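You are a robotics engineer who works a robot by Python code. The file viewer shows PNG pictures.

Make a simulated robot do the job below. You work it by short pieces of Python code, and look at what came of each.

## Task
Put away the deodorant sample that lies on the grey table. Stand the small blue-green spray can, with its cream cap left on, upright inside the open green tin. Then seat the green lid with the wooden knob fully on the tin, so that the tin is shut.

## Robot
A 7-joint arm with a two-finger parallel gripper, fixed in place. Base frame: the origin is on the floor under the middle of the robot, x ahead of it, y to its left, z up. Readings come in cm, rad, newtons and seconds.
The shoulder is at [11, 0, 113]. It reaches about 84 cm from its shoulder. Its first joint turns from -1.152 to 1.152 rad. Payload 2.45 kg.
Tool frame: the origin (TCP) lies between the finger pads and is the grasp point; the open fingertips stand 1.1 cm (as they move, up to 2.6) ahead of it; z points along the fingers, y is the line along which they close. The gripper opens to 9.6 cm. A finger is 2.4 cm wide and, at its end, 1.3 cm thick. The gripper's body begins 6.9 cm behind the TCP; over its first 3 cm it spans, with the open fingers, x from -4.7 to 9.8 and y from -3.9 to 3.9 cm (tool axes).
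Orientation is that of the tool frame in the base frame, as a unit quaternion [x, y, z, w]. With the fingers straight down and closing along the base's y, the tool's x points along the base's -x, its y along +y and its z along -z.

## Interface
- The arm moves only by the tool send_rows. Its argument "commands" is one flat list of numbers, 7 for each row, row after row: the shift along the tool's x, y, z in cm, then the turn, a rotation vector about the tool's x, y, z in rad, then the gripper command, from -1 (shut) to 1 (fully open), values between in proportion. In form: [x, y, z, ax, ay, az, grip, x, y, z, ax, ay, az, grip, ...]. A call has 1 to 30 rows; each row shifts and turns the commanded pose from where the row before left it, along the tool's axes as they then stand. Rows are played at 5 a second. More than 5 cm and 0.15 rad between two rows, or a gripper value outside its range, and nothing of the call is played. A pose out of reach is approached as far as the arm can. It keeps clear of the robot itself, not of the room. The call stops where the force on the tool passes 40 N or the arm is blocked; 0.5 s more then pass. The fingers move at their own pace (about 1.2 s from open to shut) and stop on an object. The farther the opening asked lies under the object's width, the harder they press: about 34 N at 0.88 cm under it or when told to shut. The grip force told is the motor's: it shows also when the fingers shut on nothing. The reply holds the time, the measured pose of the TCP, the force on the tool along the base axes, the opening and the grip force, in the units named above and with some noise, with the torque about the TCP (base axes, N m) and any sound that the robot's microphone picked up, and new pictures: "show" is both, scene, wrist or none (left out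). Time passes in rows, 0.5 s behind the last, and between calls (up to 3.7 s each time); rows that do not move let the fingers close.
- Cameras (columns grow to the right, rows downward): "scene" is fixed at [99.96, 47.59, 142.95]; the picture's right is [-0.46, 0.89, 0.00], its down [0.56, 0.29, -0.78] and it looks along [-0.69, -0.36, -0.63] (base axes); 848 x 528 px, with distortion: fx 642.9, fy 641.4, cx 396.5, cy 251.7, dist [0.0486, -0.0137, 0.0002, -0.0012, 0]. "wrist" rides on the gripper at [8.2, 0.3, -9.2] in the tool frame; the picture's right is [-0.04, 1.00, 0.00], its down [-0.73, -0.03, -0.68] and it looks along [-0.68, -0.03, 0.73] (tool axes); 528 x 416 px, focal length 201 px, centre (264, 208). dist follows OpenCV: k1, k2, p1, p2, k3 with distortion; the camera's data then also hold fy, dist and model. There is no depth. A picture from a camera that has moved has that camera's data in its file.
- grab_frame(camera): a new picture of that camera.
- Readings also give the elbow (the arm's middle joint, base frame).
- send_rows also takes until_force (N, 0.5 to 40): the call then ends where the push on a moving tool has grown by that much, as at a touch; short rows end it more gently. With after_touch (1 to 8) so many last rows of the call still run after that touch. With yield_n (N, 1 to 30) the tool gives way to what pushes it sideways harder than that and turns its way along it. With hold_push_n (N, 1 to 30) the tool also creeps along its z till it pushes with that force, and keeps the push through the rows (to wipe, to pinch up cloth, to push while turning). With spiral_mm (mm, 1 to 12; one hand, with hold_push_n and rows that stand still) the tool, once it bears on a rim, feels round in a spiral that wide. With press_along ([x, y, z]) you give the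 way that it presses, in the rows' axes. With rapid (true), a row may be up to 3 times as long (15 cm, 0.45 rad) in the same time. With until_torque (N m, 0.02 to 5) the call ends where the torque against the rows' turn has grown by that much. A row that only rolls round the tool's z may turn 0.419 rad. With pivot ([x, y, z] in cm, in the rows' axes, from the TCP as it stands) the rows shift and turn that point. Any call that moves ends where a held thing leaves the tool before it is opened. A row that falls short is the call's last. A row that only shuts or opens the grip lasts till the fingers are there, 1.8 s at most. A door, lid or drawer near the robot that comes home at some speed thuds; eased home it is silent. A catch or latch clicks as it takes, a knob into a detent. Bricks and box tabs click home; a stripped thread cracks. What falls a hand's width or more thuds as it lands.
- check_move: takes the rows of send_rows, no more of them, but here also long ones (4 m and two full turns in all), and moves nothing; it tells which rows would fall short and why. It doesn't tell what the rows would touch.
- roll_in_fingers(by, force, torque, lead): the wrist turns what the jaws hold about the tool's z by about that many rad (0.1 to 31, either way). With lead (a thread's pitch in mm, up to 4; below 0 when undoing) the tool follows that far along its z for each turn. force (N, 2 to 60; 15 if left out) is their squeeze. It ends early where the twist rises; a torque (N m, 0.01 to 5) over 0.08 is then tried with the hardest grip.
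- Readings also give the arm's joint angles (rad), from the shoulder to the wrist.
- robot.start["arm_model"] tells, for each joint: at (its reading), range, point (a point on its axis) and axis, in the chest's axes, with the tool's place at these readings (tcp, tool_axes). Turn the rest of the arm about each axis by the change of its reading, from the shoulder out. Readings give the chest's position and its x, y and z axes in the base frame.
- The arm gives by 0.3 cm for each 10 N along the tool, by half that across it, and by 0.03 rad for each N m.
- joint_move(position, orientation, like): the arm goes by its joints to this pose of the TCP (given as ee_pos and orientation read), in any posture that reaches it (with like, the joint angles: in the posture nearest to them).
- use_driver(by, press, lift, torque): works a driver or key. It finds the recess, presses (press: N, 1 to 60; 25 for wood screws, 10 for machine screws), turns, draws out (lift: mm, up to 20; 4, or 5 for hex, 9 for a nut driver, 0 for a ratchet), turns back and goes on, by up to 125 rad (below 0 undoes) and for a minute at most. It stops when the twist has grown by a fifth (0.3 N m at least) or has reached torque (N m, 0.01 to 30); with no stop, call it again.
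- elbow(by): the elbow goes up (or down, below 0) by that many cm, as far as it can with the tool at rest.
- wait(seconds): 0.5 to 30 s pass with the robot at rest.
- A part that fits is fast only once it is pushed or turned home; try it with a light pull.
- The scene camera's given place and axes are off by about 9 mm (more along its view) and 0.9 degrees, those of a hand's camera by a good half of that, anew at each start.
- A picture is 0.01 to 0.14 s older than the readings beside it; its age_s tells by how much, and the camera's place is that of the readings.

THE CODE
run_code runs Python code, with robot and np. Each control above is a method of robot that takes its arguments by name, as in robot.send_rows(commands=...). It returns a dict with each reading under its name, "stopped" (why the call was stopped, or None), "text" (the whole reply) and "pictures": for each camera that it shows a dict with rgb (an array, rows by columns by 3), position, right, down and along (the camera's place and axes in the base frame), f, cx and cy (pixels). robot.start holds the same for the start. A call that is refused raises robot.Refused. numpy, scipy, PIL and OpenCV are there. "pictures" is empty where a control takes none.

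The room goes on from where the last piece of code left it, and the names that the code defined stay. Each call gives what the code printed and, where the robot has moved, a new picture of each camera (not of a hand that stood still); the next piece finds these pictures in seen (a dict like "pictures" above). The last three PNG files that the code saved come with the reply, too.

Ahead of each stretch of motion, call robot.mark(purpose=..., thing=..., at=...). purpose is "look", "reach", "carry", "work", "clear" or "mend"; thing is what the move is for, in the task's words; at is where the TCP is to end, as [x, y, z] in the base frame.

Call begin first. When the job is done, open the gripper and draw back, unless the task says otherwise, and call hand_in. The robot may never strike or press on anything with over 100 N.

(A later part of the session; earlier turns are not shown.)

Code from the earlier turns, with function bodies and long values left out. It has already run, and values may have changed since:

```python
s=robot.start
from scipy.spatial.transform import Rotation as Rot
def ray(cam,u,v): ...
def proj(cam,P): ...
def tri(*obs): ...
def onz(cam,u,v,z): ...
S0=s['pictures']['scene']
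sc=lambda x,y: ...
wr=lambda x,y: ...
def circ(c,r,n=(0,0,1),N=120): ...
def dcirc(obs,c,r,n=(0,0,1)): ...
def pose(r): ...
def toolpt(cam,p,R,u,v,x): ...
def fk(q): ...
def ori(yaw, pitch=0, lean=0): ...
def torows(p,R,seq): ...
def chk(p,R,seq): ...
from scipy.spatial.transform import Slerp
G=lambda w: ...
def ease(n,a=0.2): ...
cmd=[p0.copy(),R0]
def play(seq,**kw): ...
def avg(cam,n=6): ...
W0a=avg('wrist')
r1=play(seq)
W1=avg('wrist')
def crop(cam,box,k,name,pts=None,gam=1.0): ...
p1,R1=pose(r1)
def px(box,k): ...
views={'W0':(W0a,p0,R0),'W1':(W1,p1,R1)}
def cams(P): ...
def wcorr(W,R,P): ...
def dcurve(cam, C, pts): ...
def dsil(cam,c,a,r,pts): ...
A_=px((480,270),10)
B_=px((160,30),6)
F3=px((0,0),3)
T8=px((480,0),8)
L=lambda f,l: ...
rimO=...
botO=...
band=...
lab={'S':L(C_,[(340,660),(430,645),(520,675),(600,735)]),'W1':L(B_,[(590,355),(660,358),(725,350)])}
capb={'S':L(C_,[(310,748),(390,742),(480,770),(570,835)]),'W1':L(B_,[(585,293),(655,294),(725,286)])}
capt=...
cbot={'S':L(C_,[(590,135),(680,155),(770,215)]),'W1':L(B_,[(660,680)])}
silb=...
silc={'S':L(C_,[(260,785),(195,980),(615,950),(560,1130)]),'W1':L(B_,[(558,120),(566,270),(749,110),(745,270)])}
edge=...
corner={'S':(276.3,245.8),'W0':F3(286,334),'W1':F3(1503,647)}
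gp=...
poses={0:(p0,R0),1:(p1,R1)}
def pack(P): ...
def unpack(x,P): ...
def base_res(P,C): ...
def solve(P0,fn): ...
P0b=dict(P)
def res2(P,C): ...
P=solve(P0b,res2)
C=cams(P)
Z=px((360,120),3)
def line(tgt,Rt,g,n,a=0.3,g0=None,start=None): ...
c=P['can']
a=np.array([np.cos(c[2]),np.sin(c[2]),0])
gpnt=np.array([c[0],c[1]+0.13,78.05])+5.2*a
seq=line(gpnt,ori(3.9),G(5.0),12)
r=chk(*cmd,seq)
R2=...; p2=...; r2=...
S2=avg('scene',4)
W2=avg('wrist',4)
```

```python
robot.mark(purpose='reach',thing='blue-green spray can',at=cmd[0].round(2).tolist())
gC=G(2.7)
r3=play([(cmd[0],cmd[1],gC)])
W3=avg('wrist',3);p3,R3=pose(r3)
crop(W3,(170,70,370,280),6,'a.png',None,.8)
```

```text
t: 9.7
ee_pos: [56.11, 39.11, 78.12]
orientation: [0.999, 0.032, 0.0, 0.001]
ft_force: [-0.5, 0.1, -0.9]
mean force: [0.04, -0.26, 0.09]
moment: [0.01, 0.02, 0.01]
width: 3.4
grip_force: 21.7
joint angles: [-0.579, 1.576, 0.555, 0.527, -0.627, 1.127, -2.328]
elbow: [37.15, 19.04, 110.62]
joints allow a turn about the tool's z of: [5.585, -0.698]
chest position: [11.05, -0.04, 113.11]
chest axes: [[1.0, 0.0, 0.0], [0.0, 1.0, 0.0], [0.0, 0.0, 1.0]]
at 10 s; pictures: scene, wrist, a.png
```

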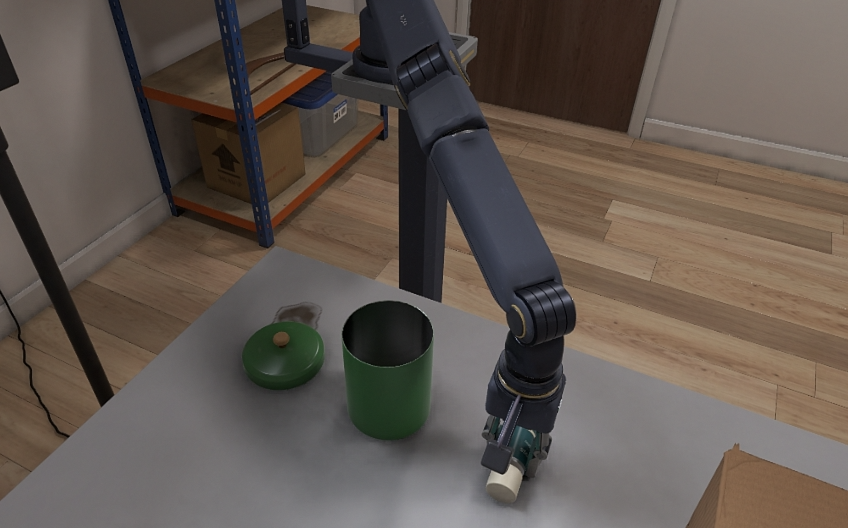

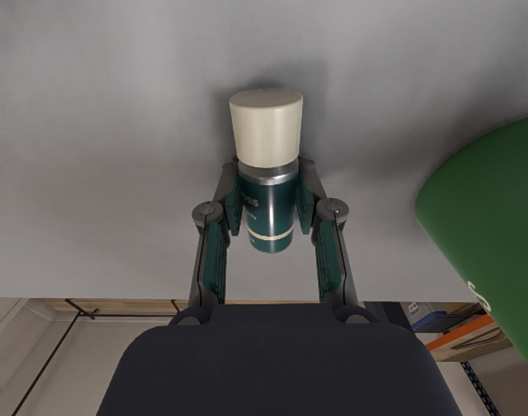

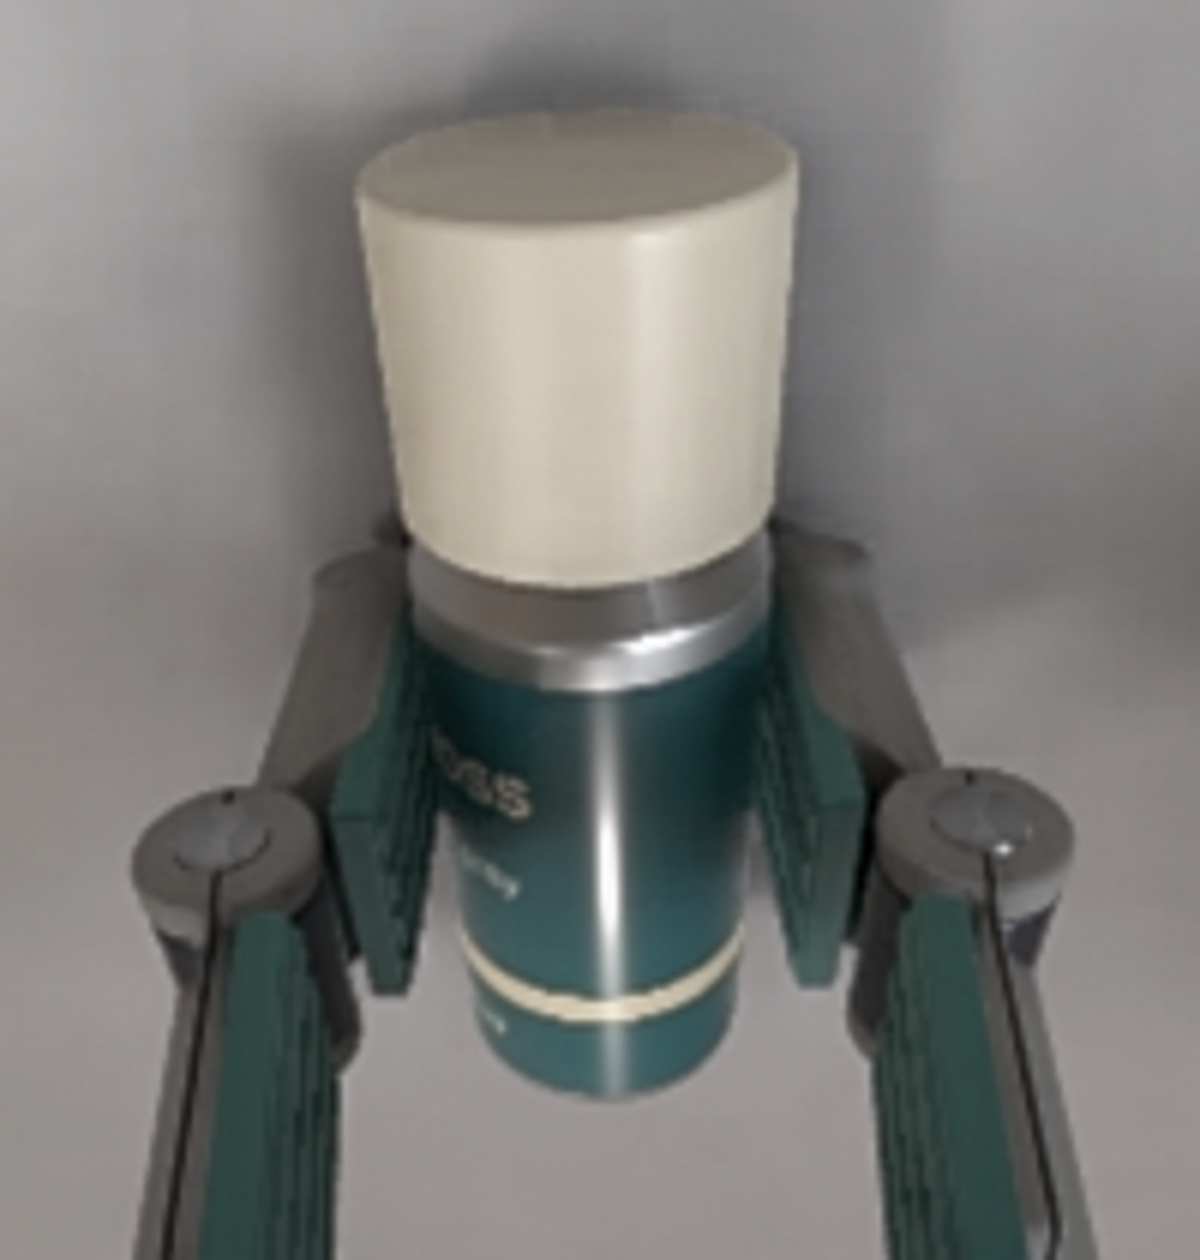

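```python
def bez(pts,u):
    pts=[np.array(p,float) for p in pts]
    while len(pts)>1: pts=[(1-u)*a+u*b for a,b in zip(pts[:-1],pts[1:])]
    return pts[0]
sm=lambda u,a,b:(lambda t:t*t*(3-2*t))(float(np.clip((u-a)/(b-a),0,1)))
st=cmd[0].copy();stand=np.array([42.0,39.0,81.4])
seq=[]
n=22
for i,u in enumerate(ease(n,.2)):
    t=(i+1)/n
    seq.append((bez([st,st+[-.5,0,9],stand+[2,0,7],stand],u),ori(3.9,90*sm(t,.12,.95)),gC))
low=[min((q+Q.apply([[-5.2,0,2.95],[-5.2,0,-.5],[5.1,0,2.95],[-4.7,0,-7],[-4.7,0,-10]]))[:,2])-75.1 for q,Q,g in seq];print(np.round(low,1))
r=chk(*cmd,seq)
if 'every row is in reach' in r['text']:
    robot.mark(purpose='carry',thing='blue-green spray can',at=[42.0,39.0,80.2])
    r4=play(seq)
    S4=avg('scene',3);W4=avg('wrist',3);p4,R4=pose(r4)
    crop(W4,(170,70,370,280),6,'a.png',None,.8)
    crop(S4,(470,230,650,410),6,'b.png',None,.8)
    g=robot.grab_frame(camera='wrist');print(g['text'],g.keys())
```

```text
[0.2 0.7 1.5 2.4 3.4 4.1 4.6 4.9 5.  5.1 5.  4.9 4.8 4.5 4.2 3.9 3.4 2.7 2.1 1.6 1.2 1.1]
every row is in reach
t: 14.5
ee_pos: [41.96, 39.05, 81.27]
orientation: [0.707, 0.022, 0.707, -0.024]
ft_force: [0.1, -0.1, 0.1]
moment: [0.02, 0.02, 0.02]
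width: 3.4
grip_force: 21.3
joint angles: [-1.08, 1.599, 0.3, 1.456, -2.175, 1.775, -0.236]
elbow: [25.6, 28.65, 109.28]
joints allow a turn about the tool's z of: [3.491, -2.793]
chest position: [11.05, -0.04, 113.11]
chest axes: [[1.0, 0.0, 0.0], [0.0, 1.0, 0.0], [0.0, 0.0, 1.0]]
taken dict_keys(['stopped', 'text', 'taken', 'pictures'])
at 14 s; pictures: scene, wrist, a.png, b.png
```

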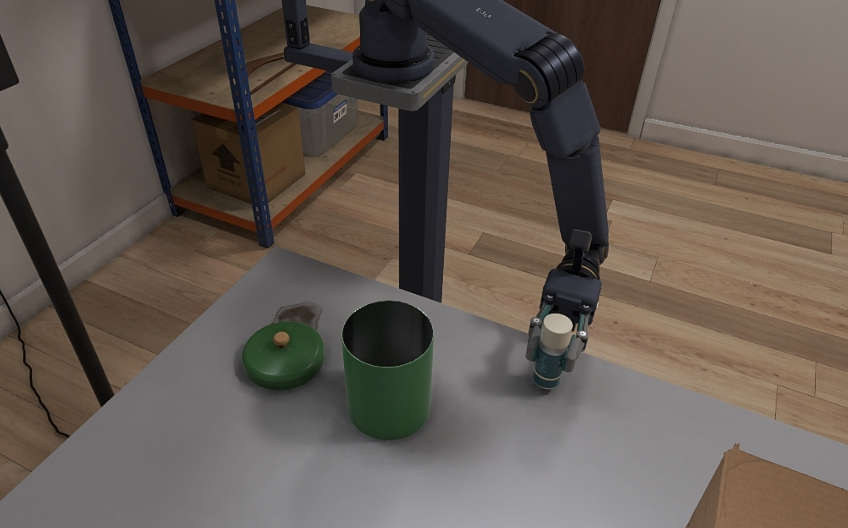

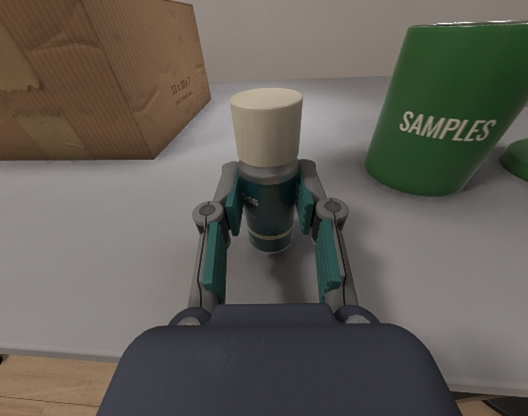

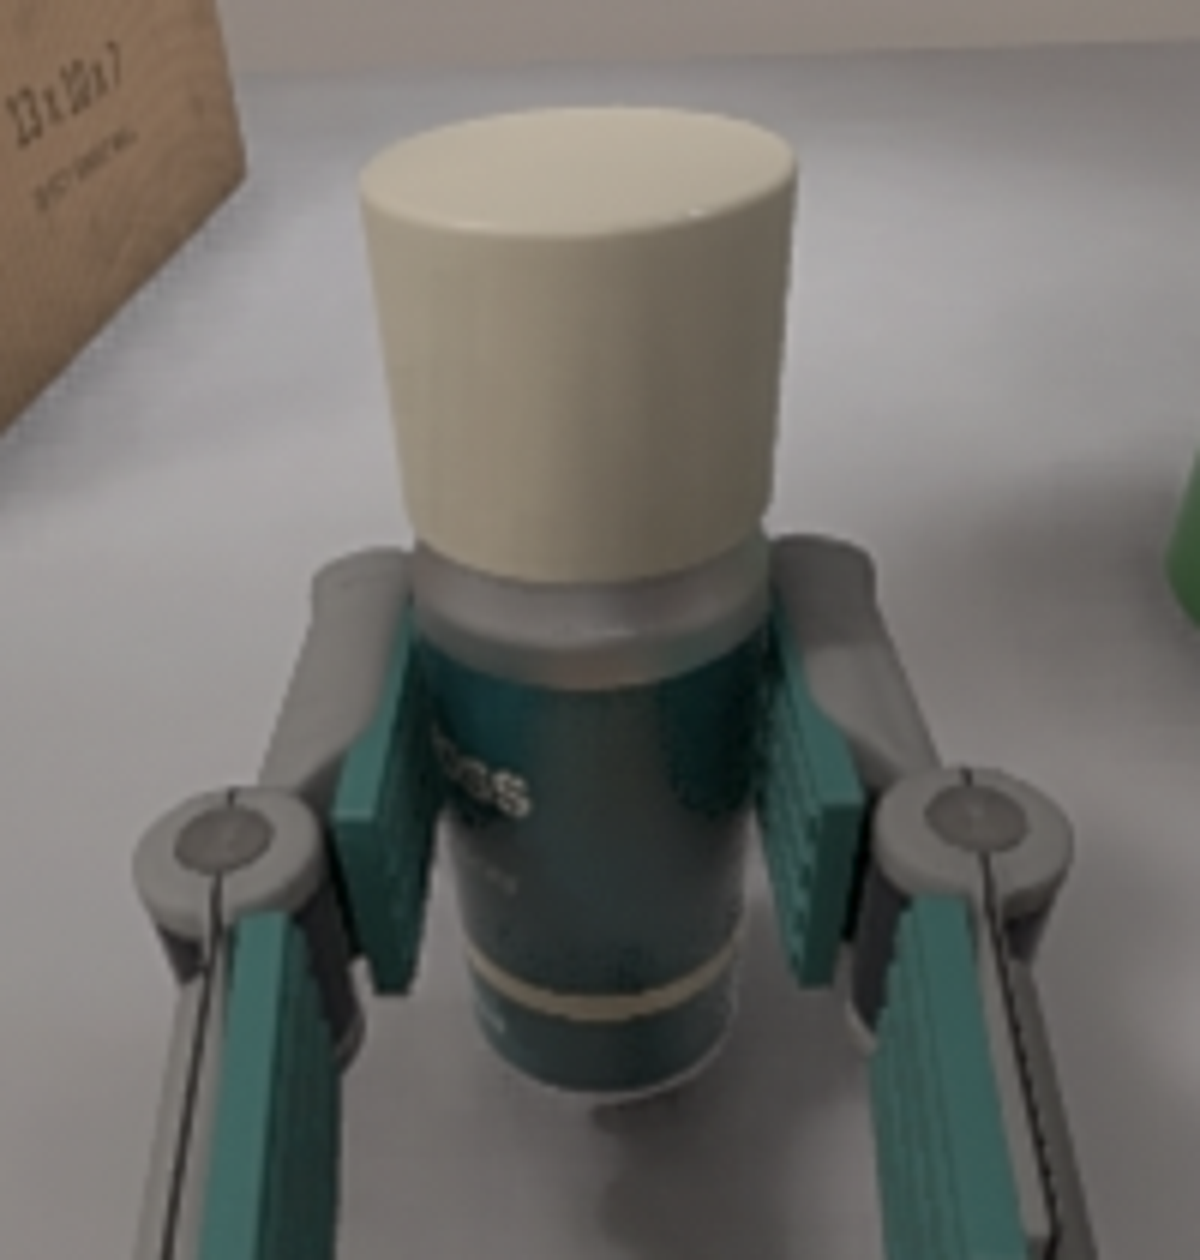

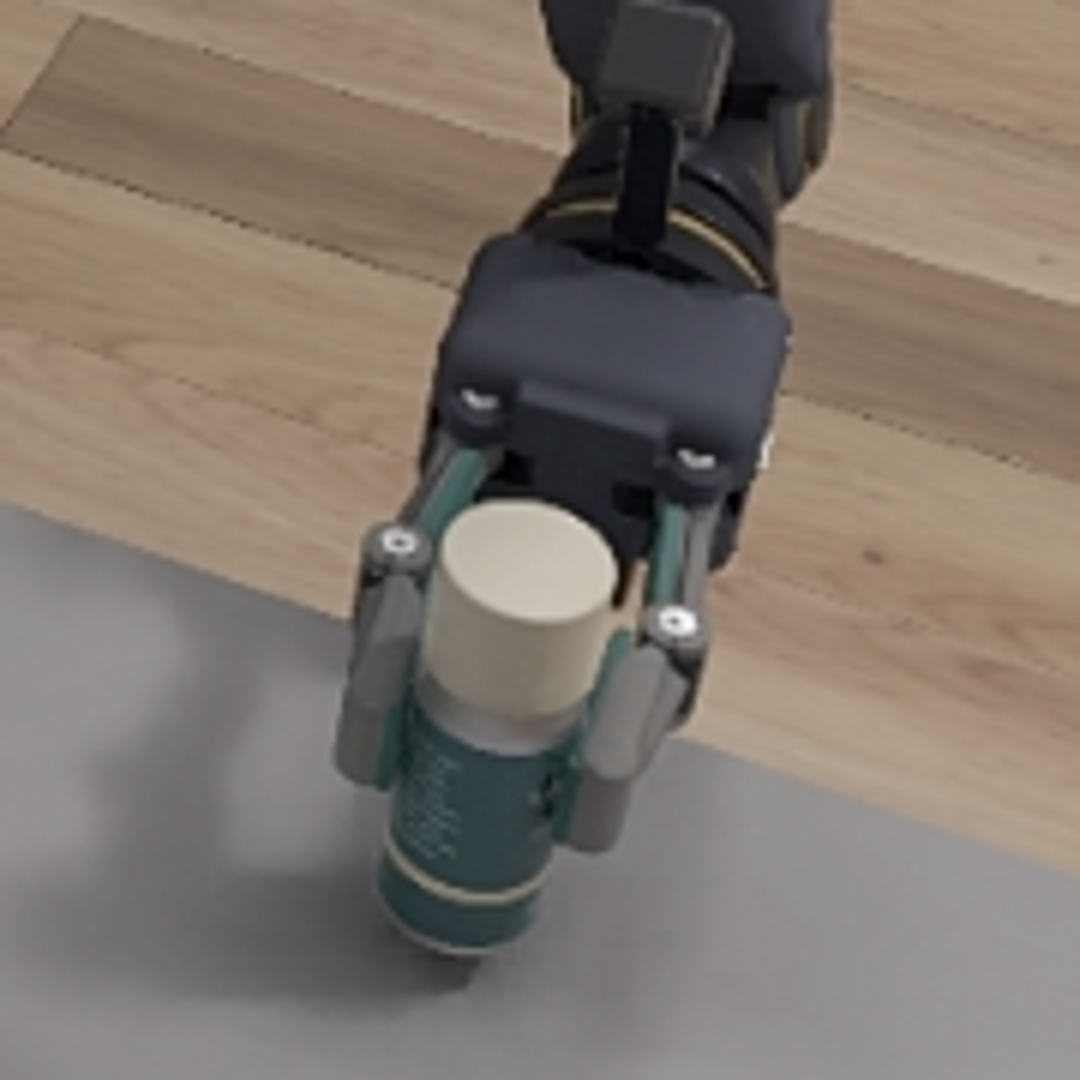

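```python
robot.mark(purpose='carry',thing='blue-green spray can',at=[42.0,39.0,80.2])
dz=np.cumsum([.3,.25,.15]+[.1]*11)
r5=play([(cmd[0]-[0,0,d],cmd[1],gC) for d in dz],until_force=2.5)
print(r5['stopped'])
S5=avg('scene',3);W5=avg('wrist',3);p5,R5=pose(r5)
crop(W5,(170,70,370,280),6,'a.png',None,.8)
crop(S5,(470,230,650,410),6,'b.png',None,.8)
```

```text
t: 17.0
ee_pos: [42.0, 39.04, 80.15]
orientation: [0.707, 0.024, 0.707, -0.024]
ft_force: [-0.4, 0.1, -0.5]
moment: [0.0, 0.04, -0.01]
width: 3.4
grip_force: 22.0
joint angles: [-1.044, 1.649, 0.347, 1.414, -2.238, 1.805, -0.265]
elbow: [26.46, 27.94, 107.87]
joints allow a turn about the tool's z of: [3.491, -2.793]
chest position: [11.05, -0.04, 113.11]
chest axes: [[1.0, 0.0, 0.0], [0.0, 1.0, 0.0], [0.0, 0.0, 1.0]]
stopped in row 10: the force on the tool changed by as much as was asked; the commanded pose now lies on the row's line, as far along as the tool got
stopped in row 10: the force on the tool changed by as much as was asked; the commanded pose now lies on the row's line, as far along as the tool got
at 17 s; pictures: scene, wrist, a.png, b.png
```

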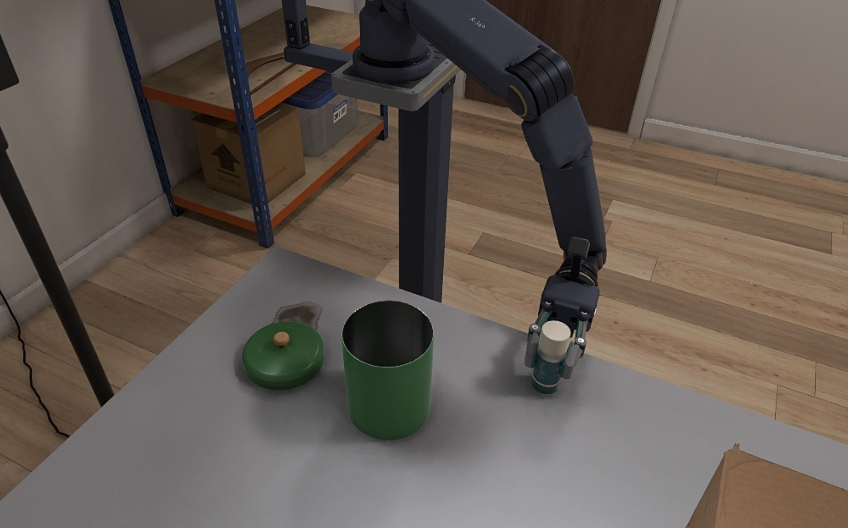

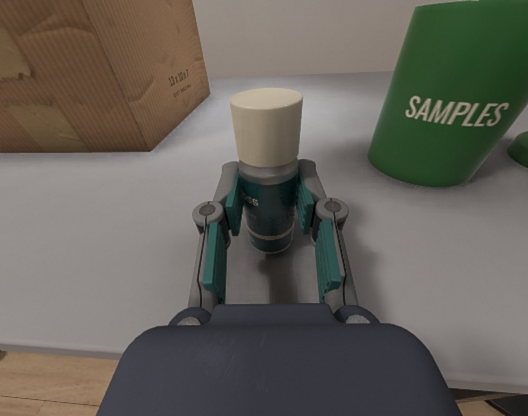

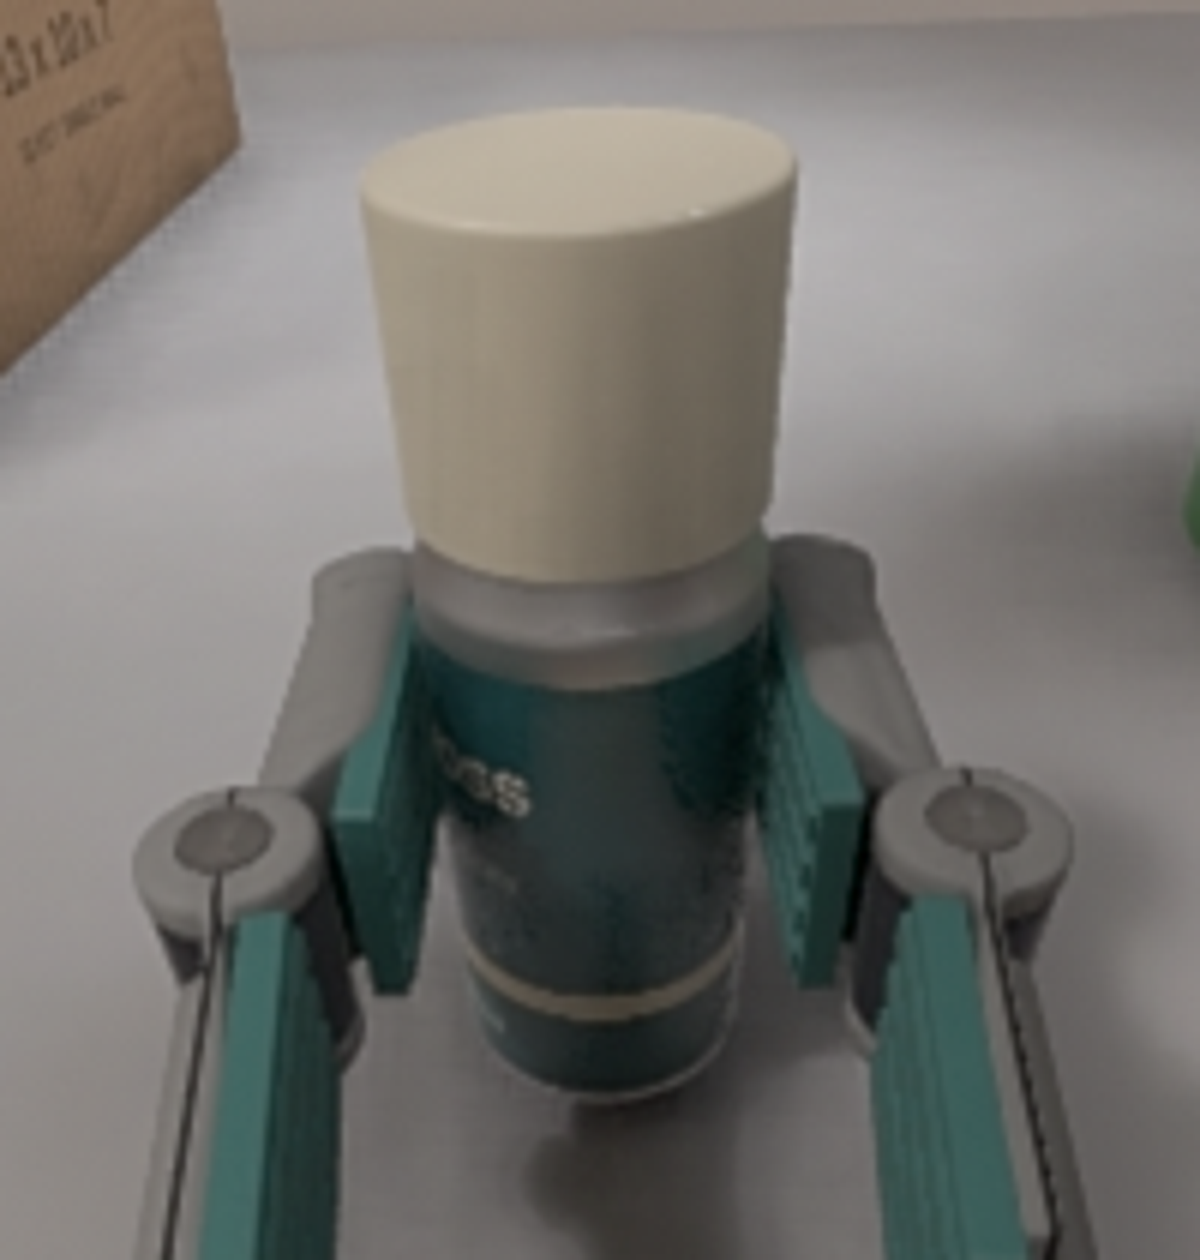

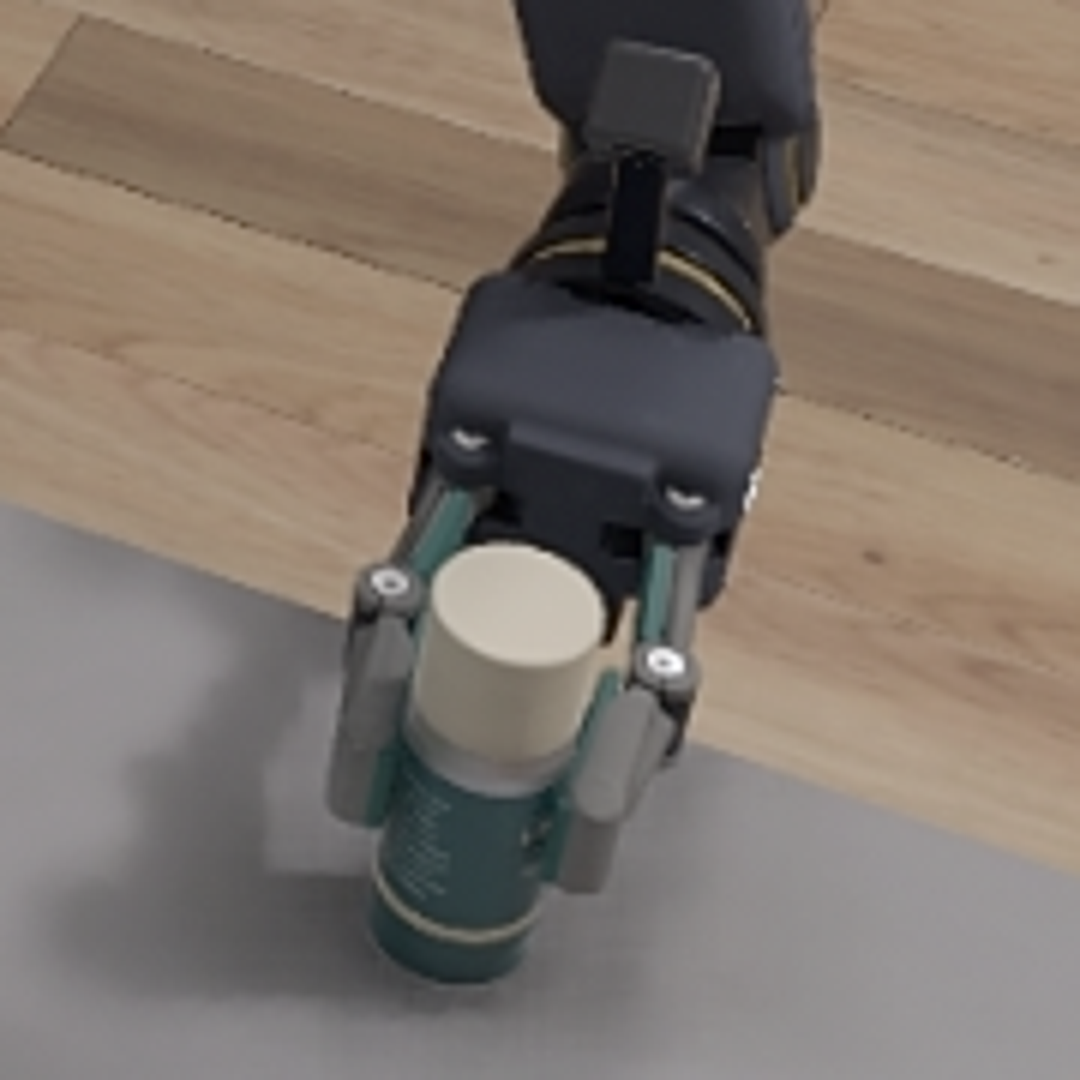

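```python
cmd[0]=np.array([42.0,39.0,80.15]);cmd[1]=ori(3.9,90)
robot.mark(purpose='clear',thing='blue-green spray can',at=[42.0,39.0,80.15])
r6=play([(cmd[0],cmd[1],G(6.6))])
top=np.array([43.3,39.1,83.25]);st=cmd[0].copy()
seq=[(bez([st,st+[0,0,3.2],top],u),ori(3.9,90*(1-u)),G(6.6)) for u in ease(17,.25)]
r=chk(*cmd,seq)
if 'every row is in reach' in r['text'] and r6['width']>6:
    robot.mark(purpose='reach',thing='blue-green spray can',at=top.tolist())
    r7=play(seq)
    S7=avg('scene',4);W7=avg('wrist',4);p7,R7=pose(r7)
    cw=wcorr(W7,R7,P)
    pts=np.concatenate([proj(cw,circ([p7[0],p7[1],75+sx],1.72,N=50)) for sx in [0,2.02,6.41,7.45,10.18]])
    crop(W7,(170,90,370,280),6,'a.png',pts,.8)
    crop(S7,(470,230,650,410),6,'b.png',None,.8)
```

```text
t: 18.2
ee_pos: [42.0, 39.04, 80.15]
orientation: [0.707, 0.024, 0.707, -0.025]
ft_force: [0.8, 0.6, 0.7]
mean force: [0.08, 0.07, -0.11]
moment: [-0.03, 0.02, 0.02]
width: 6.61
grip_force: 0.1
joint angles: [-1.044, 1.649, 0.347, 1.414, -2.238, 1.805, -0.265]
elbow: [26.46, 27.94, 107.87]
joints allow a turn about the tool's z of: [3.491, -2.793]
chest position: [11.05, -0.04, 113.11]
chest axes: [[1.0, 0.0, 0.0], [0.0, 1.0, 0.0], [0.0, 0.0, 1.0]]
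every row is in reach
t: 21.9
ee_pos: [43.42, 39.05, 83.22]
orientation: [0.999, 0.032, 0.001, 0.0]
ft_force: [0.6, -0.4, 0.0]
moment: [0.0, 0.0, -0.01]
width: 6.61
grip_force: 0.1
joint angles: [-0.325, 1.363, 1.011, 1.389, -1.229, 1.077, -1.642]
elbow: [40.48, 12.47, 118.42]
joints allow a turn about the tool's z of: [5.585, -1.396]
chest position: [11.05, -0.04, 113.11]
chest axes: [[1.0, 0.0, 0.0], [0.0, 1.0, 0.0], [0.0, 0.0, 1.0]]
at 22 s; pictures: scene, wrist, a.png, b.png
```

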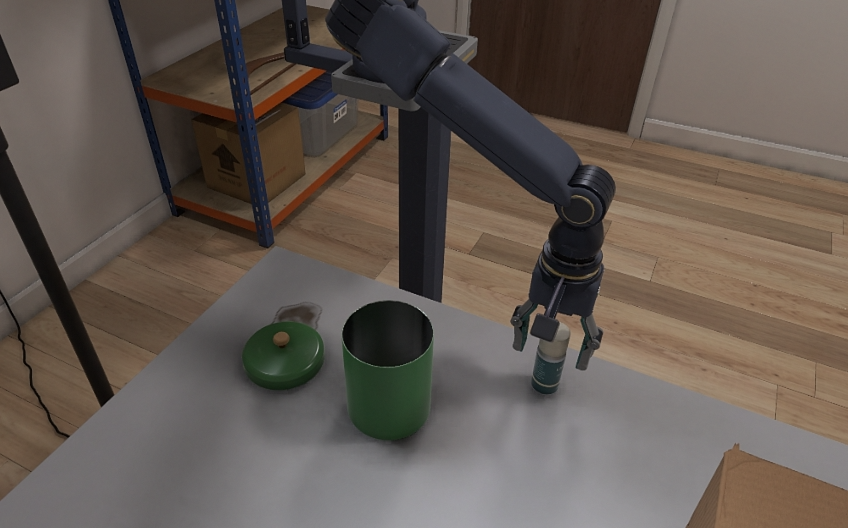

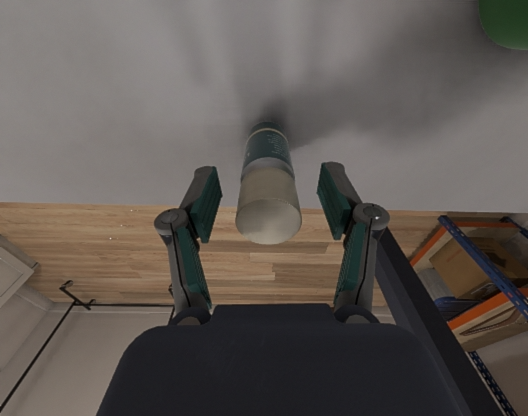

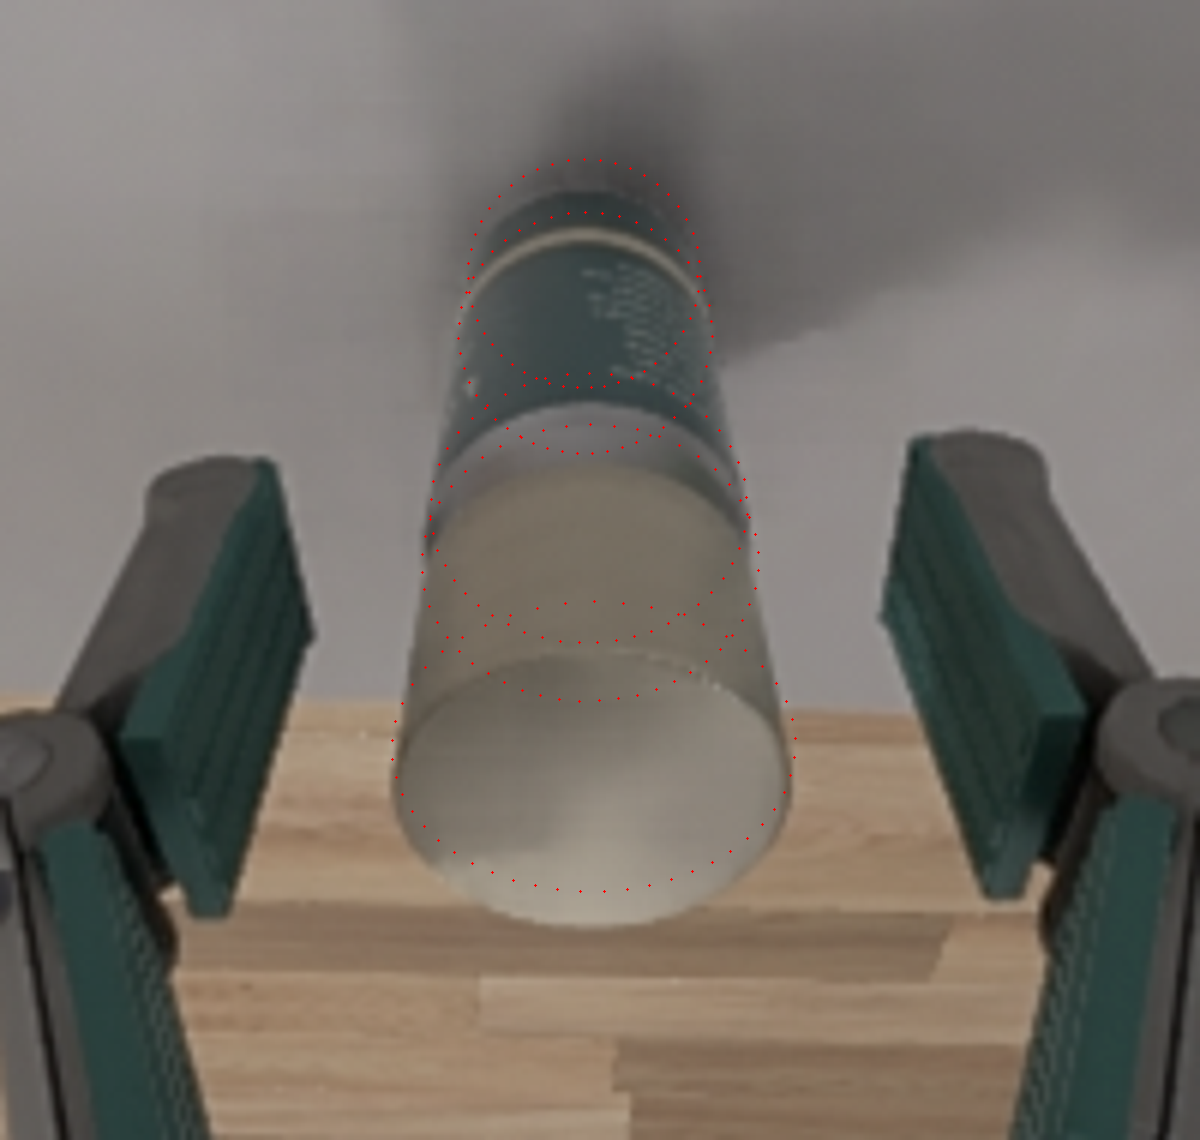

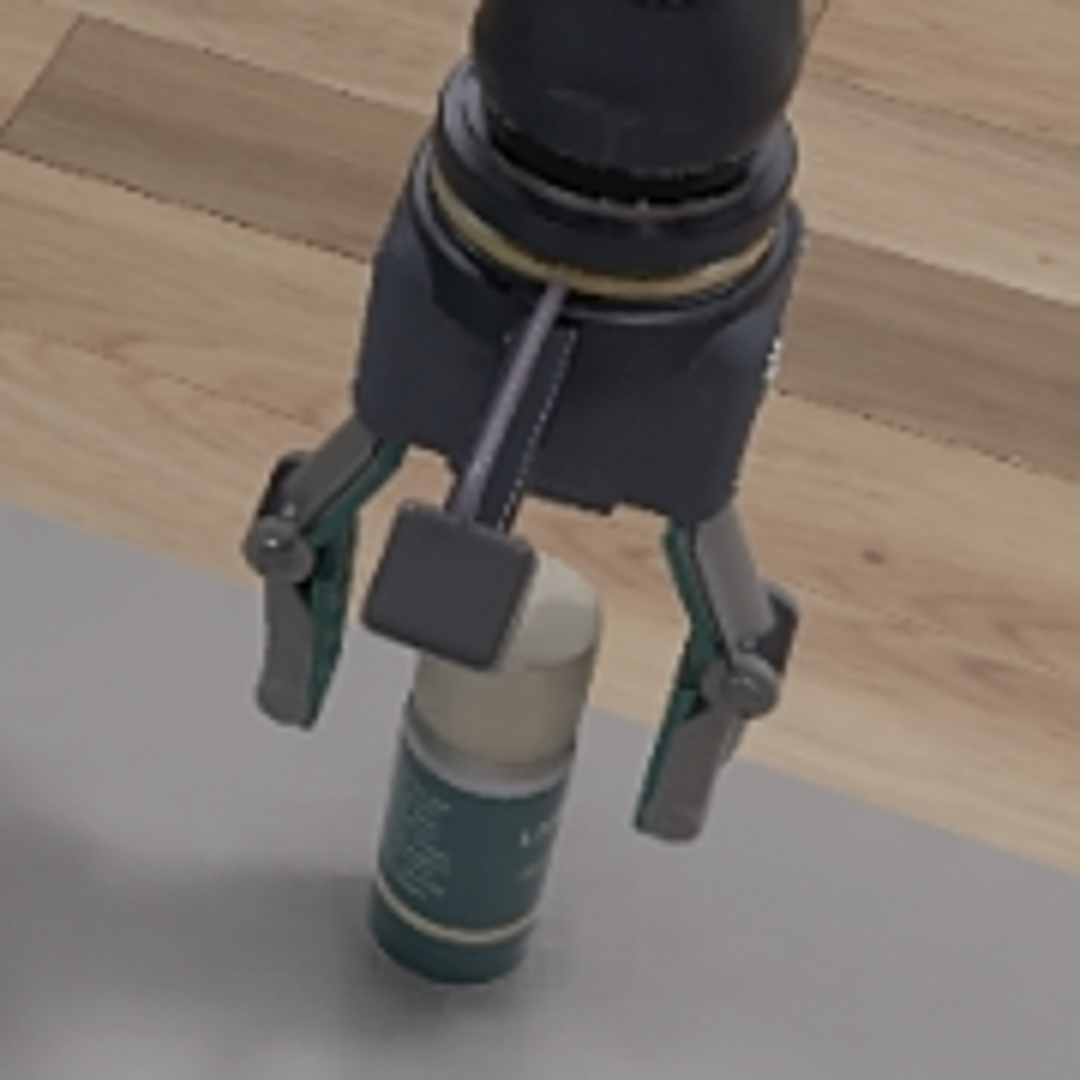

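```python
from scipy.ndimage import map_coordinates, gaussian_filter
views.update({'W2':(W2,p2,R2),'W5':(W5,p5,R5),'W7':(W7,p7,R7)})
for n,(W,p,R) in views.items(): print(n,R.inv().apply(W['position']-p).round(2),R.inv().apply(W['along']).round(4),R.inv().apply(W['right']).round(4))
print('W3',R3.inv().apply(W3['position']-p3).round(2),W2['position'],W3['position'],W4['position'],W5['position'])
for r_ in (s,r1,r2,r3,r4,r5,r7): print(fk(r_['joint angles'])[0].round(2),r_['ee_pos'])
def snap(img,U,rng=3.,mode='green'):
    a=img.astype(float)
    ch={'green':(a[...,1]-(a[...,0]+a[...,2])/2),'lum':a.mean(-1),'ridge':a.mean(-1),'rb':(a[...,0]+a[...,2])/2}[mode]
    T=np.gradient(U,axis=0);T/=np.linalg.norm(T,axis=1)[:,None];N=np.c_[T[:,1],-T[:,0]]
    ts=np.arange(-rng,rng+.01,.1);out=[];strength=[]
    for u,n,t in zip(U,N,T):
        pr=np.mean([map_coordinates(ch,(u+k*t+np.outer(ts,n))[:,::-1].T,order=1,mode='nearest') for k in(-1,0,1)],0)
        pr=gaussian_filter(pr,5,mode='nearest');g=np.abs(np.gradient(pr)) if mode!='ridge' else -np.gradient(np.gradient(pr))
        i=g.argmax();out.append(u+ts[i]*n);strength.append(g[i]*10)
    return np.array(out),np.array(strength)
C=cams(P)
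def arc(c,r,a0,a1,n): 
    t=np.radians(np.linspace(a0,a1,n));return np.array(c)+r*np.c_[np.cos(t),np.sin(t),0*t]
b5,_=snap(W5['rgb'],proj(C['W5'],arc([55.8,22.9,75.05],5.2,80,210,10)),5,'rb')
b7,_=snap(W7['rgb'],proj(C['W7'],arc([55.8,22.9,75.05],5.2,125,185,6)),6,'green')
crop(W5,(350,90,528,200),6,'a.png',b5);crop(W7,(450,0,528,70),10,'b.png',b7,.7)
```

```text
W0 [ 8.42  0.35 -9.17] [-0.6792 -0.0297  0.7333] [-0.0409  0.9992  0.0024]
W1 [ 8.13  0.14 -9.12] [-0.678  -0.0239  0.7347] [-0.038   0.9993 -0.0025]
W2 [ 8.07  0.09 -9.05] [-0.679  -0.0262  0.7338] [-0.0395  0.9992 -0.0009]
W5 [ 8.12  0.28 -9.34] [-0.6772 -0.027   0.7354] [-0.0425  0.9991 -0.0025]
W7 [ 7.89  0.25 -9.22] [-0.6784 -0.0255  0.7342] [-0.0377  0.9992 -0.0002]
W3 [ 8.02  0.18 -9.01] [64.23 39.55 87.  ] [64.12 39.46 87.13] [32.71 38.12 89.45] [32.7  38.13 88.27]
[ 29.74  30.58 115.84] [29.73, 30.59, 115.72]
[55.37 39.4  95.61] [55.27, 39.4, 95.45]
[56.17 39.11 77.93] [56.17, 39.11, 77.95]
[56.26 39.08 78.1 ] [56.11, 39.11, 78.12]
[42.01 38.98 81.45] [41.96, 39.05, 81.27]
[42.03 38.99 80.26] [42.0, 39.04, 80.15]
[43.25 39.01 83.38] [43.42, 39.05, 83.22]
at 22 s; pictures: a.png, b.png
```

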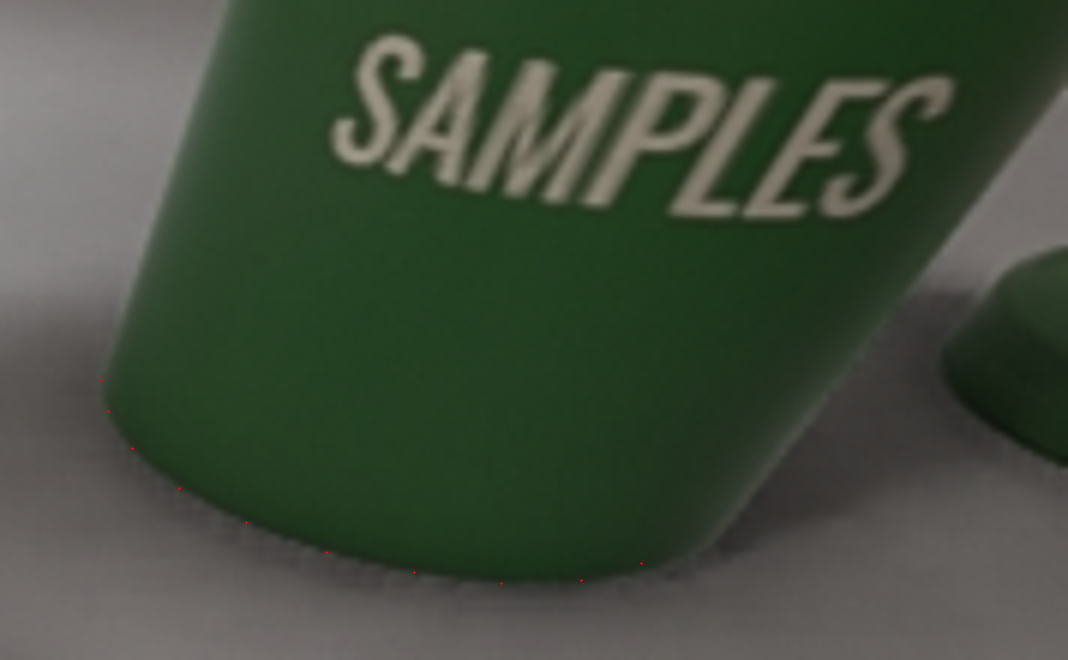

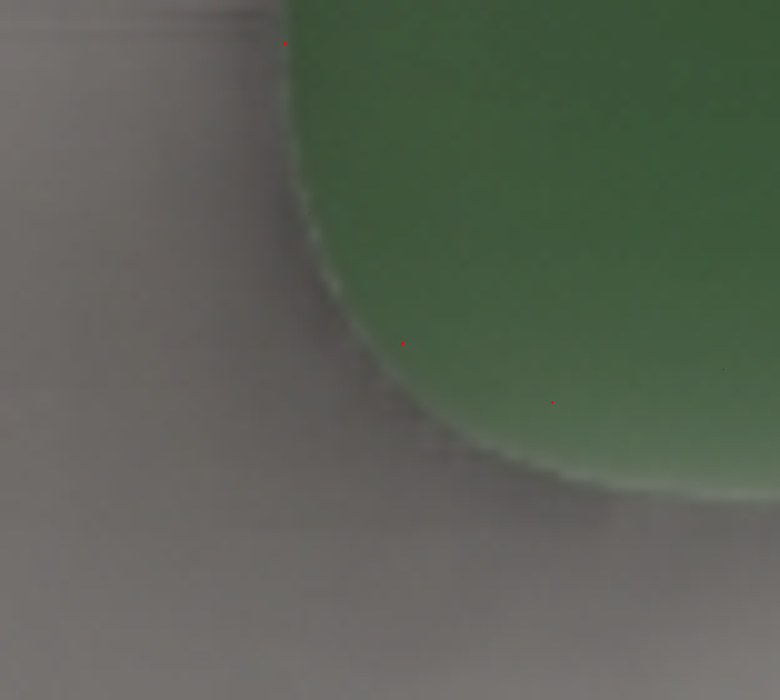

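```python
rd={'W0':(s,W0a),'W1':(r1,W1),'W2':(r2,W2),'W5':(r5,W5),'W7':(r7,W7)}
def camR(W): return Rot.from_matrix(np.c_[W['right'],W['down'],W['along']])
Mrot=Rot.concatenate([pose(r)[1].inv()*camR(W) for r,W in rd.values()]).mean();Mpos=np.array([8.13,.23,-9.18])
def est(r,W):
    p,R=pose(r);Rm=Rot.concatenate([R,R,camR(W)*Mrot.inv()]).mean()
    return .45*p+.3*(fk(r['joint angles'])[0]-[0,0,.1])+.25*(W['position']-Rm.apply(Mpos)),Rm
def wcam(P,p,R):
    M=(R*Rot.from_rotvec(P['dW'][3:])*Mrot).as_matrix()
    return dict(position=p+R.apply(Mpos+P['dW'][:3]),right=M[:,0],down=M[:,1],along=M[:,2],f=201.,cx=263.5,cy=207.5,p=p,R=R)
E0={k:est(*v) for k,v in rd.items()}
def cams(P):
    d=P['dS'];Q=Rot.from_rotvec(d[3:]);c={k:v for k,v in S0.items() if k!='rgb'}
    c['position']=S0['position']+d[:3]
    for k in('right','down','along'): c[k]=Q.apply(S0[k])
    out={'S':c}
    for n,(p,R) in E0.items():
        if n in P: out[n]=wcam(P,p+P[n][:3],Rot.from_rotvec(P[n][3:])*R)
    return out
D5=px((170,70),6);E5=px((470,230),6);D7=px((170,90),6);T2=px((320,280),7)
for O,l in [(capt,[(698,300),(740,276),(820,265),(890,272),(918,290),(880,314),(800,324),(730,318)]),(capb,[(730,483),(810,503),(890,480)]),(lab,[(745,540),(812,556),(880,537)]),(band,[(760,697),(815,717),(872,698)]),(silc,[(701,330),(717,460),(916,320),(905,450)]),(silb,[(725,520),(745,680),(901,520),(887,680)])]: O['W2']=L(F3,l)
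edge['W2']=L(F3,[(50,893),(400,898),(800,902),(1300,907)]);edge['W7']=L(D7,[(20,695),(330,703),(860,714)])
up={'capt':{'W5':L(D5,[(362,188),(420,140),(520,114),(620,106),(730,118),(796,158),(740,203),(650,230),(550,237),(440,224)]),'S':L(E5,[(432,598),(460,555),(510,544),(570,562),(602,610),(580,650),(530,665),(470,648)]),'W7':L(D7,[(393,790),(430,710),(500,665),(590,650),(680,665),(750,712),(792,785),(750,865),(680,910),(590,928),(500,912),(430,865)])},
'capb':{'W5':L(D5,[(440,550),(520,577),(590,581),(680,570),(745,537)]),'S':L(E5,[(425,730),(490,765),(555,757)]),'W7':L(D7,[(470,503),(530,470),(590,462),(660,474),(720,515)])},
'lab':{'W5':L(D5,[(460,660),(530,684),(595,689),(680,675),(740,648)]),'S':L(E5,[(420,760),(490,795),(540,793)]),'W7':L(D7,[(480,440),(530,411),(590,402),(650,413),(700,445)])},
'band':{'W5':L(D5,[(490,975),(545,1000),(600,1009),(670,996),(720,966)]),'S':L(E5,[(390,910),(450,938),(500,933)]),'W7':L(D7,[(490,272),(530,243),(585,233),(640,245),(685,280)])},
'cbot':{'S':L(E5,[(385,962),(450,987),(500,976)])}}
rim2={'S':L(T2,[(158,375),(190,280),(280,197),(380,157),(480,146),(600,162),(700,210),(770,290),(793,375),(760,480),(680,552),(580,597),(470,611),(360,594),(260,548),(190,475)])}
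bot2={'S':L(T2,[(215,985),(280,1060),(380,1108),(480,1122),(600,1105),(700,1048),(755,985)]),'W2':L(F3,[(1246,620),(1275,555),(1350,470),(1450,403),(1560,358)]),'W5':b5[1:-1],'W7':L(px((450,0),10),[(287,60),(298,180),(335,290)])}
gp2=[('pin1','S','W1',1,A_(195,485)),('pin1','S','W1',-1,A_(1012,730)),('pin1','W1','W1',-1,B_(157,1096)),('pin1','W1','W1',1,B_(1165,1068)),
    ('tip1','S','W1',1,A_(275,848)),('tip1','S','W1',-1,A_(800,1012)),('tip1','W1','W1',-1,B_(404,804)),('tip1','W1','W1',1,B_(897,788)),('far1','W1','W1',-1,B_(438,975)),('far1','W1','W1',1,B_(876,962)),
    ('pin0','W0','W0',-1,F3(378,708)),('pin0','W0','W0',1,F3(1260,686)),('pinb0','S','W0',1,T8(1122,95)),('tip0','W0','W0',-1,F3(560,531)),('tip0','W0','W0',1,F3(1056,514)),('far0','W0','W0',-1,F3(593,617)),('far0','W0','W0',1,F3(1029,603)),('far0','S','W0',-1,T8(268,318)),('far0','S','W0',1,T8(953,438)),
    ('pin2','W5','W5',-1,D5(222,838)),('pin2','W5','W5',1,D5(977,817)),('pin2','S','W5',1,E5(389,582)),('pin2','S','W5',-1,E5(663,662)),
    ('pin3','S','W7',1,E5(268,545)),('pin3','S','W7',-1,E5(737,688)),('tip3','S','W7',1,E5(311,727)),('tip3','S','W7',-1,E5(634,825)),('tip3','W7','W7',-1,D7(275,462)),('tip3','W7','W7',1,D7(910,440)),('far3','W7','W7',-1,D7(315,635)),('far3','W7','W7',1,D7(880,615))]
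Q0=dict(dS=P['dS'],dW=np.array([-.5,-.1,0,0,0.01,0]),zt=[75.],tin=P['tin'],tin2=[55.7,22.9],can=P['can'],cs=P['cs'],up=[43.25,39.1],corner=P['corner'],gx=[1.34,1.15],gh=[4.9,2.6,1.7,3.3],gp=[6.2,3.85,3.05,4.55],gzp=[-3.6,-2.5,-2.3,-2.8],gzt=[1.1,2.16,2.4,1.9],asym=[0,0,0,0])
for k in rd: Q0[k]=np.zeros(6)
def res3(P,C):
    R={}
    R['prior']=np.r_[P['dS'][:3]/.7,P['dS'][3:]/.011,P['dW'][:3]/.35,P['dW'][3:]/.006]*.5
    R['poses']=np.concatenate([np.r_[P[k][:3]/.06,P[k][3:]/.0015] for k in E0 if k in P])*.5
    t=P['tin'];zt=P['zt'][0]
    R['rim']=np.concatenate([dcurve(C[k],circ(t[:3],t[3]),v) for k,v in rimO.items()]+[dcurve(C[k],circ([*P['tin2'],t[2]],t[3]),v) for k,v in rim2.items()])
    R['bot']=np.concatenate([dcurve(C[k],circ([t[0],t[1],zt+.05],t[3]),v) for k,v in botO.items()]+[dcurve(C[k],circ([*P['tin2'],zt+.05],t[3]),v) for k,v in bot2.items()])*.6
    c=P['can'];a=np.array([np.cos(c[2]),np.sin(c[2]),0]);b=np.array([c[0],c[1],zt+c[3]])
    for nm,O,sx,rr in [('band',band,P['cs'][0],c[3]),('lab',lab,P['cs'][1],c[3]),('capb',capb,P['cs'][2],c[4]),('capt',capt,P['cs'][3],c[4]),('cbot',cbot,0,c[3]-.1)]:
        R[nm]=np.concatenate([dcurve(C[k],circ(b+a*sx,rr,a,60),v) for k,v in O.items()]+[dcurve(C[k],circ([*P['up'],zt+sx],rr,N=60),v) for k,v in up[nm].items()])
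    R['sil']=np.concatenate([dsil(C[k],b+4*a,a,c[3],v) for k,v in silb.items()]+[dsil(C[k],b+8.5*a,a,c[4],v) for k,v in silc.items()])
    co=P['corner'];cp=np.array([co[0],co[1],zt])
    R['corner']=np.concatenate([proj(C[k],cp)[0]-v for k,v in corner.items()])*.5
    E=cp+np.outer(np.linspace(-5,110,40),[np.sin(co[2]),np.cos(co[2]),0])
    R['edge']=np.concatenate([dcurve(C[k],E,v) for k,v in edge.items()])*.7
    o=[]
    for nm,v,w,sd,uv in gp2:
        i=int(nm[-1]);e=P['asym'][i]
        q={'pin':[P['gx'][0],sd*P['gp'][i]+e,P['gzp'][i]],'pinb':[-P['gx'][0],sd*P['gp'][i]+e,P['gzp'][i]],'tip':[P['gx'][1],sd*P['gh'][i]+e,P['gzt'][i]],'far':[-P['gx'][1],sd*P['gh'][i]+e,P['gzt'][i]]}[nm[:-1]]
        o.append(proj(C[v],C[w]['p']+C[w]['R'].apply(q))[0]-uv)
    R['grip']=np.concatenate(o)*.7
    R['gprior']=np.r_[P['gh'][2]-1.7,P['gzt'][2]-2.4,P['asym']/.1]
    return R
Q=solve(Q0,res3);C=cams(Q)
print(C['W7']['p'],C['W7']['R'].inv().apply(np.r_[Q['up'],83]-C['W7']['p']))
```

```text
dS [ 0.752 -0.377 -0.766  0.    -0.006 -0.001] +- [0.197 0.219 0.238 0.002 0.003 0.003]
dW [-0.413 -0.167 -0.079  0.005  0.009  0.003] +- [0.052 0.04  0.09  0.001 0.002 0.002]
zt [75.025] +- [0.072]
tin [56.811 28.652 88.489  5.205] +- [0.059 0.058 0.082 0.019]
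tin2 [55.475 22.518] +- [0.065 0.067]
can [51.14  38.749  0.063  1.761  1.709] +- [0.062 0.052 0.003 0.014 0.01 ]
cs [ 2.02   6.49   7.533 10.295] +- [0.042 0.04  0.04  0.043]
up [43.3   39.069] +- [0.062 0.047]
corner [35.041 -9.574  0.002] +- [0.141 0.204 0.003]
gx [1.352 1.163] +- [0.061 0.02 ]
gh [4.897 2.644 1.7   3.347] +- [0.037 0.03  0.6   0.033]
gp [6.098 3.901 2.96  4.686] +- [0.052 0.037 0.034 0.086]
gzp [-3.766 -2.431 -2.252 -2.945] +- [0.092 0.096 0.093 0.145]
gzt [0.957 2.294 2.4   1.968] +- [0.095 0.099 0.6   0.1  ]
asym [-0.006 -0.005  0.005  0.009] +- [0.031 0.031 0.035 0.034]
W0 [-0.027  0.001 -0.025 -0.     0.    -0.   ] +- [0.069 0.061 0.068 0.002 0.002 0.002]
W1 [ 0.038 -0.018  0.005  0.    -0.001  0.   ] +- [0.052 0.047 0.051 0.002 0.002 0.002]
W2 [ 0.025  0.065  0.084 -0.    -0.    -0.   ] +- [0.052 0.046 0.06  0.002 0.002 0.002]
W5 [ 0.035 -0.003 -0.032  0.     0.001  0.   ] +- [0.068 0.043 0.068 0.002 0.002 0.002]
W7 [-0.093 -0.036 -0.013 -0.     0.     0.   ] +- [0.055 0.042 0.053 0.002 0.002 0.002]
prior rms 0.4 max 0.72
poses rms 0.27 max 0.78
rim rms 0.34 max 1.02
bot rms 0.28 max 0.84
band rms 0.31 max 0.83
lab rms 0.31 max 0.55
capb rms 0.39 max 0.97
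capt rms 0.45 max 1.06
cbot rms 0.64 max 1.28
sil rms 0.29 max 0.57
corner rms 0.13 max 0.21
edge rms 0.23 max 0.54
grip rms 0.19 max 0.68
gprior rms 0.05 max 0.09
[43.21539582 38.98950075 83.23496351] [ 0.08900964 -0.07385349  0.23510371]
at 22 s; pictures: none, as the robot has not moved
```

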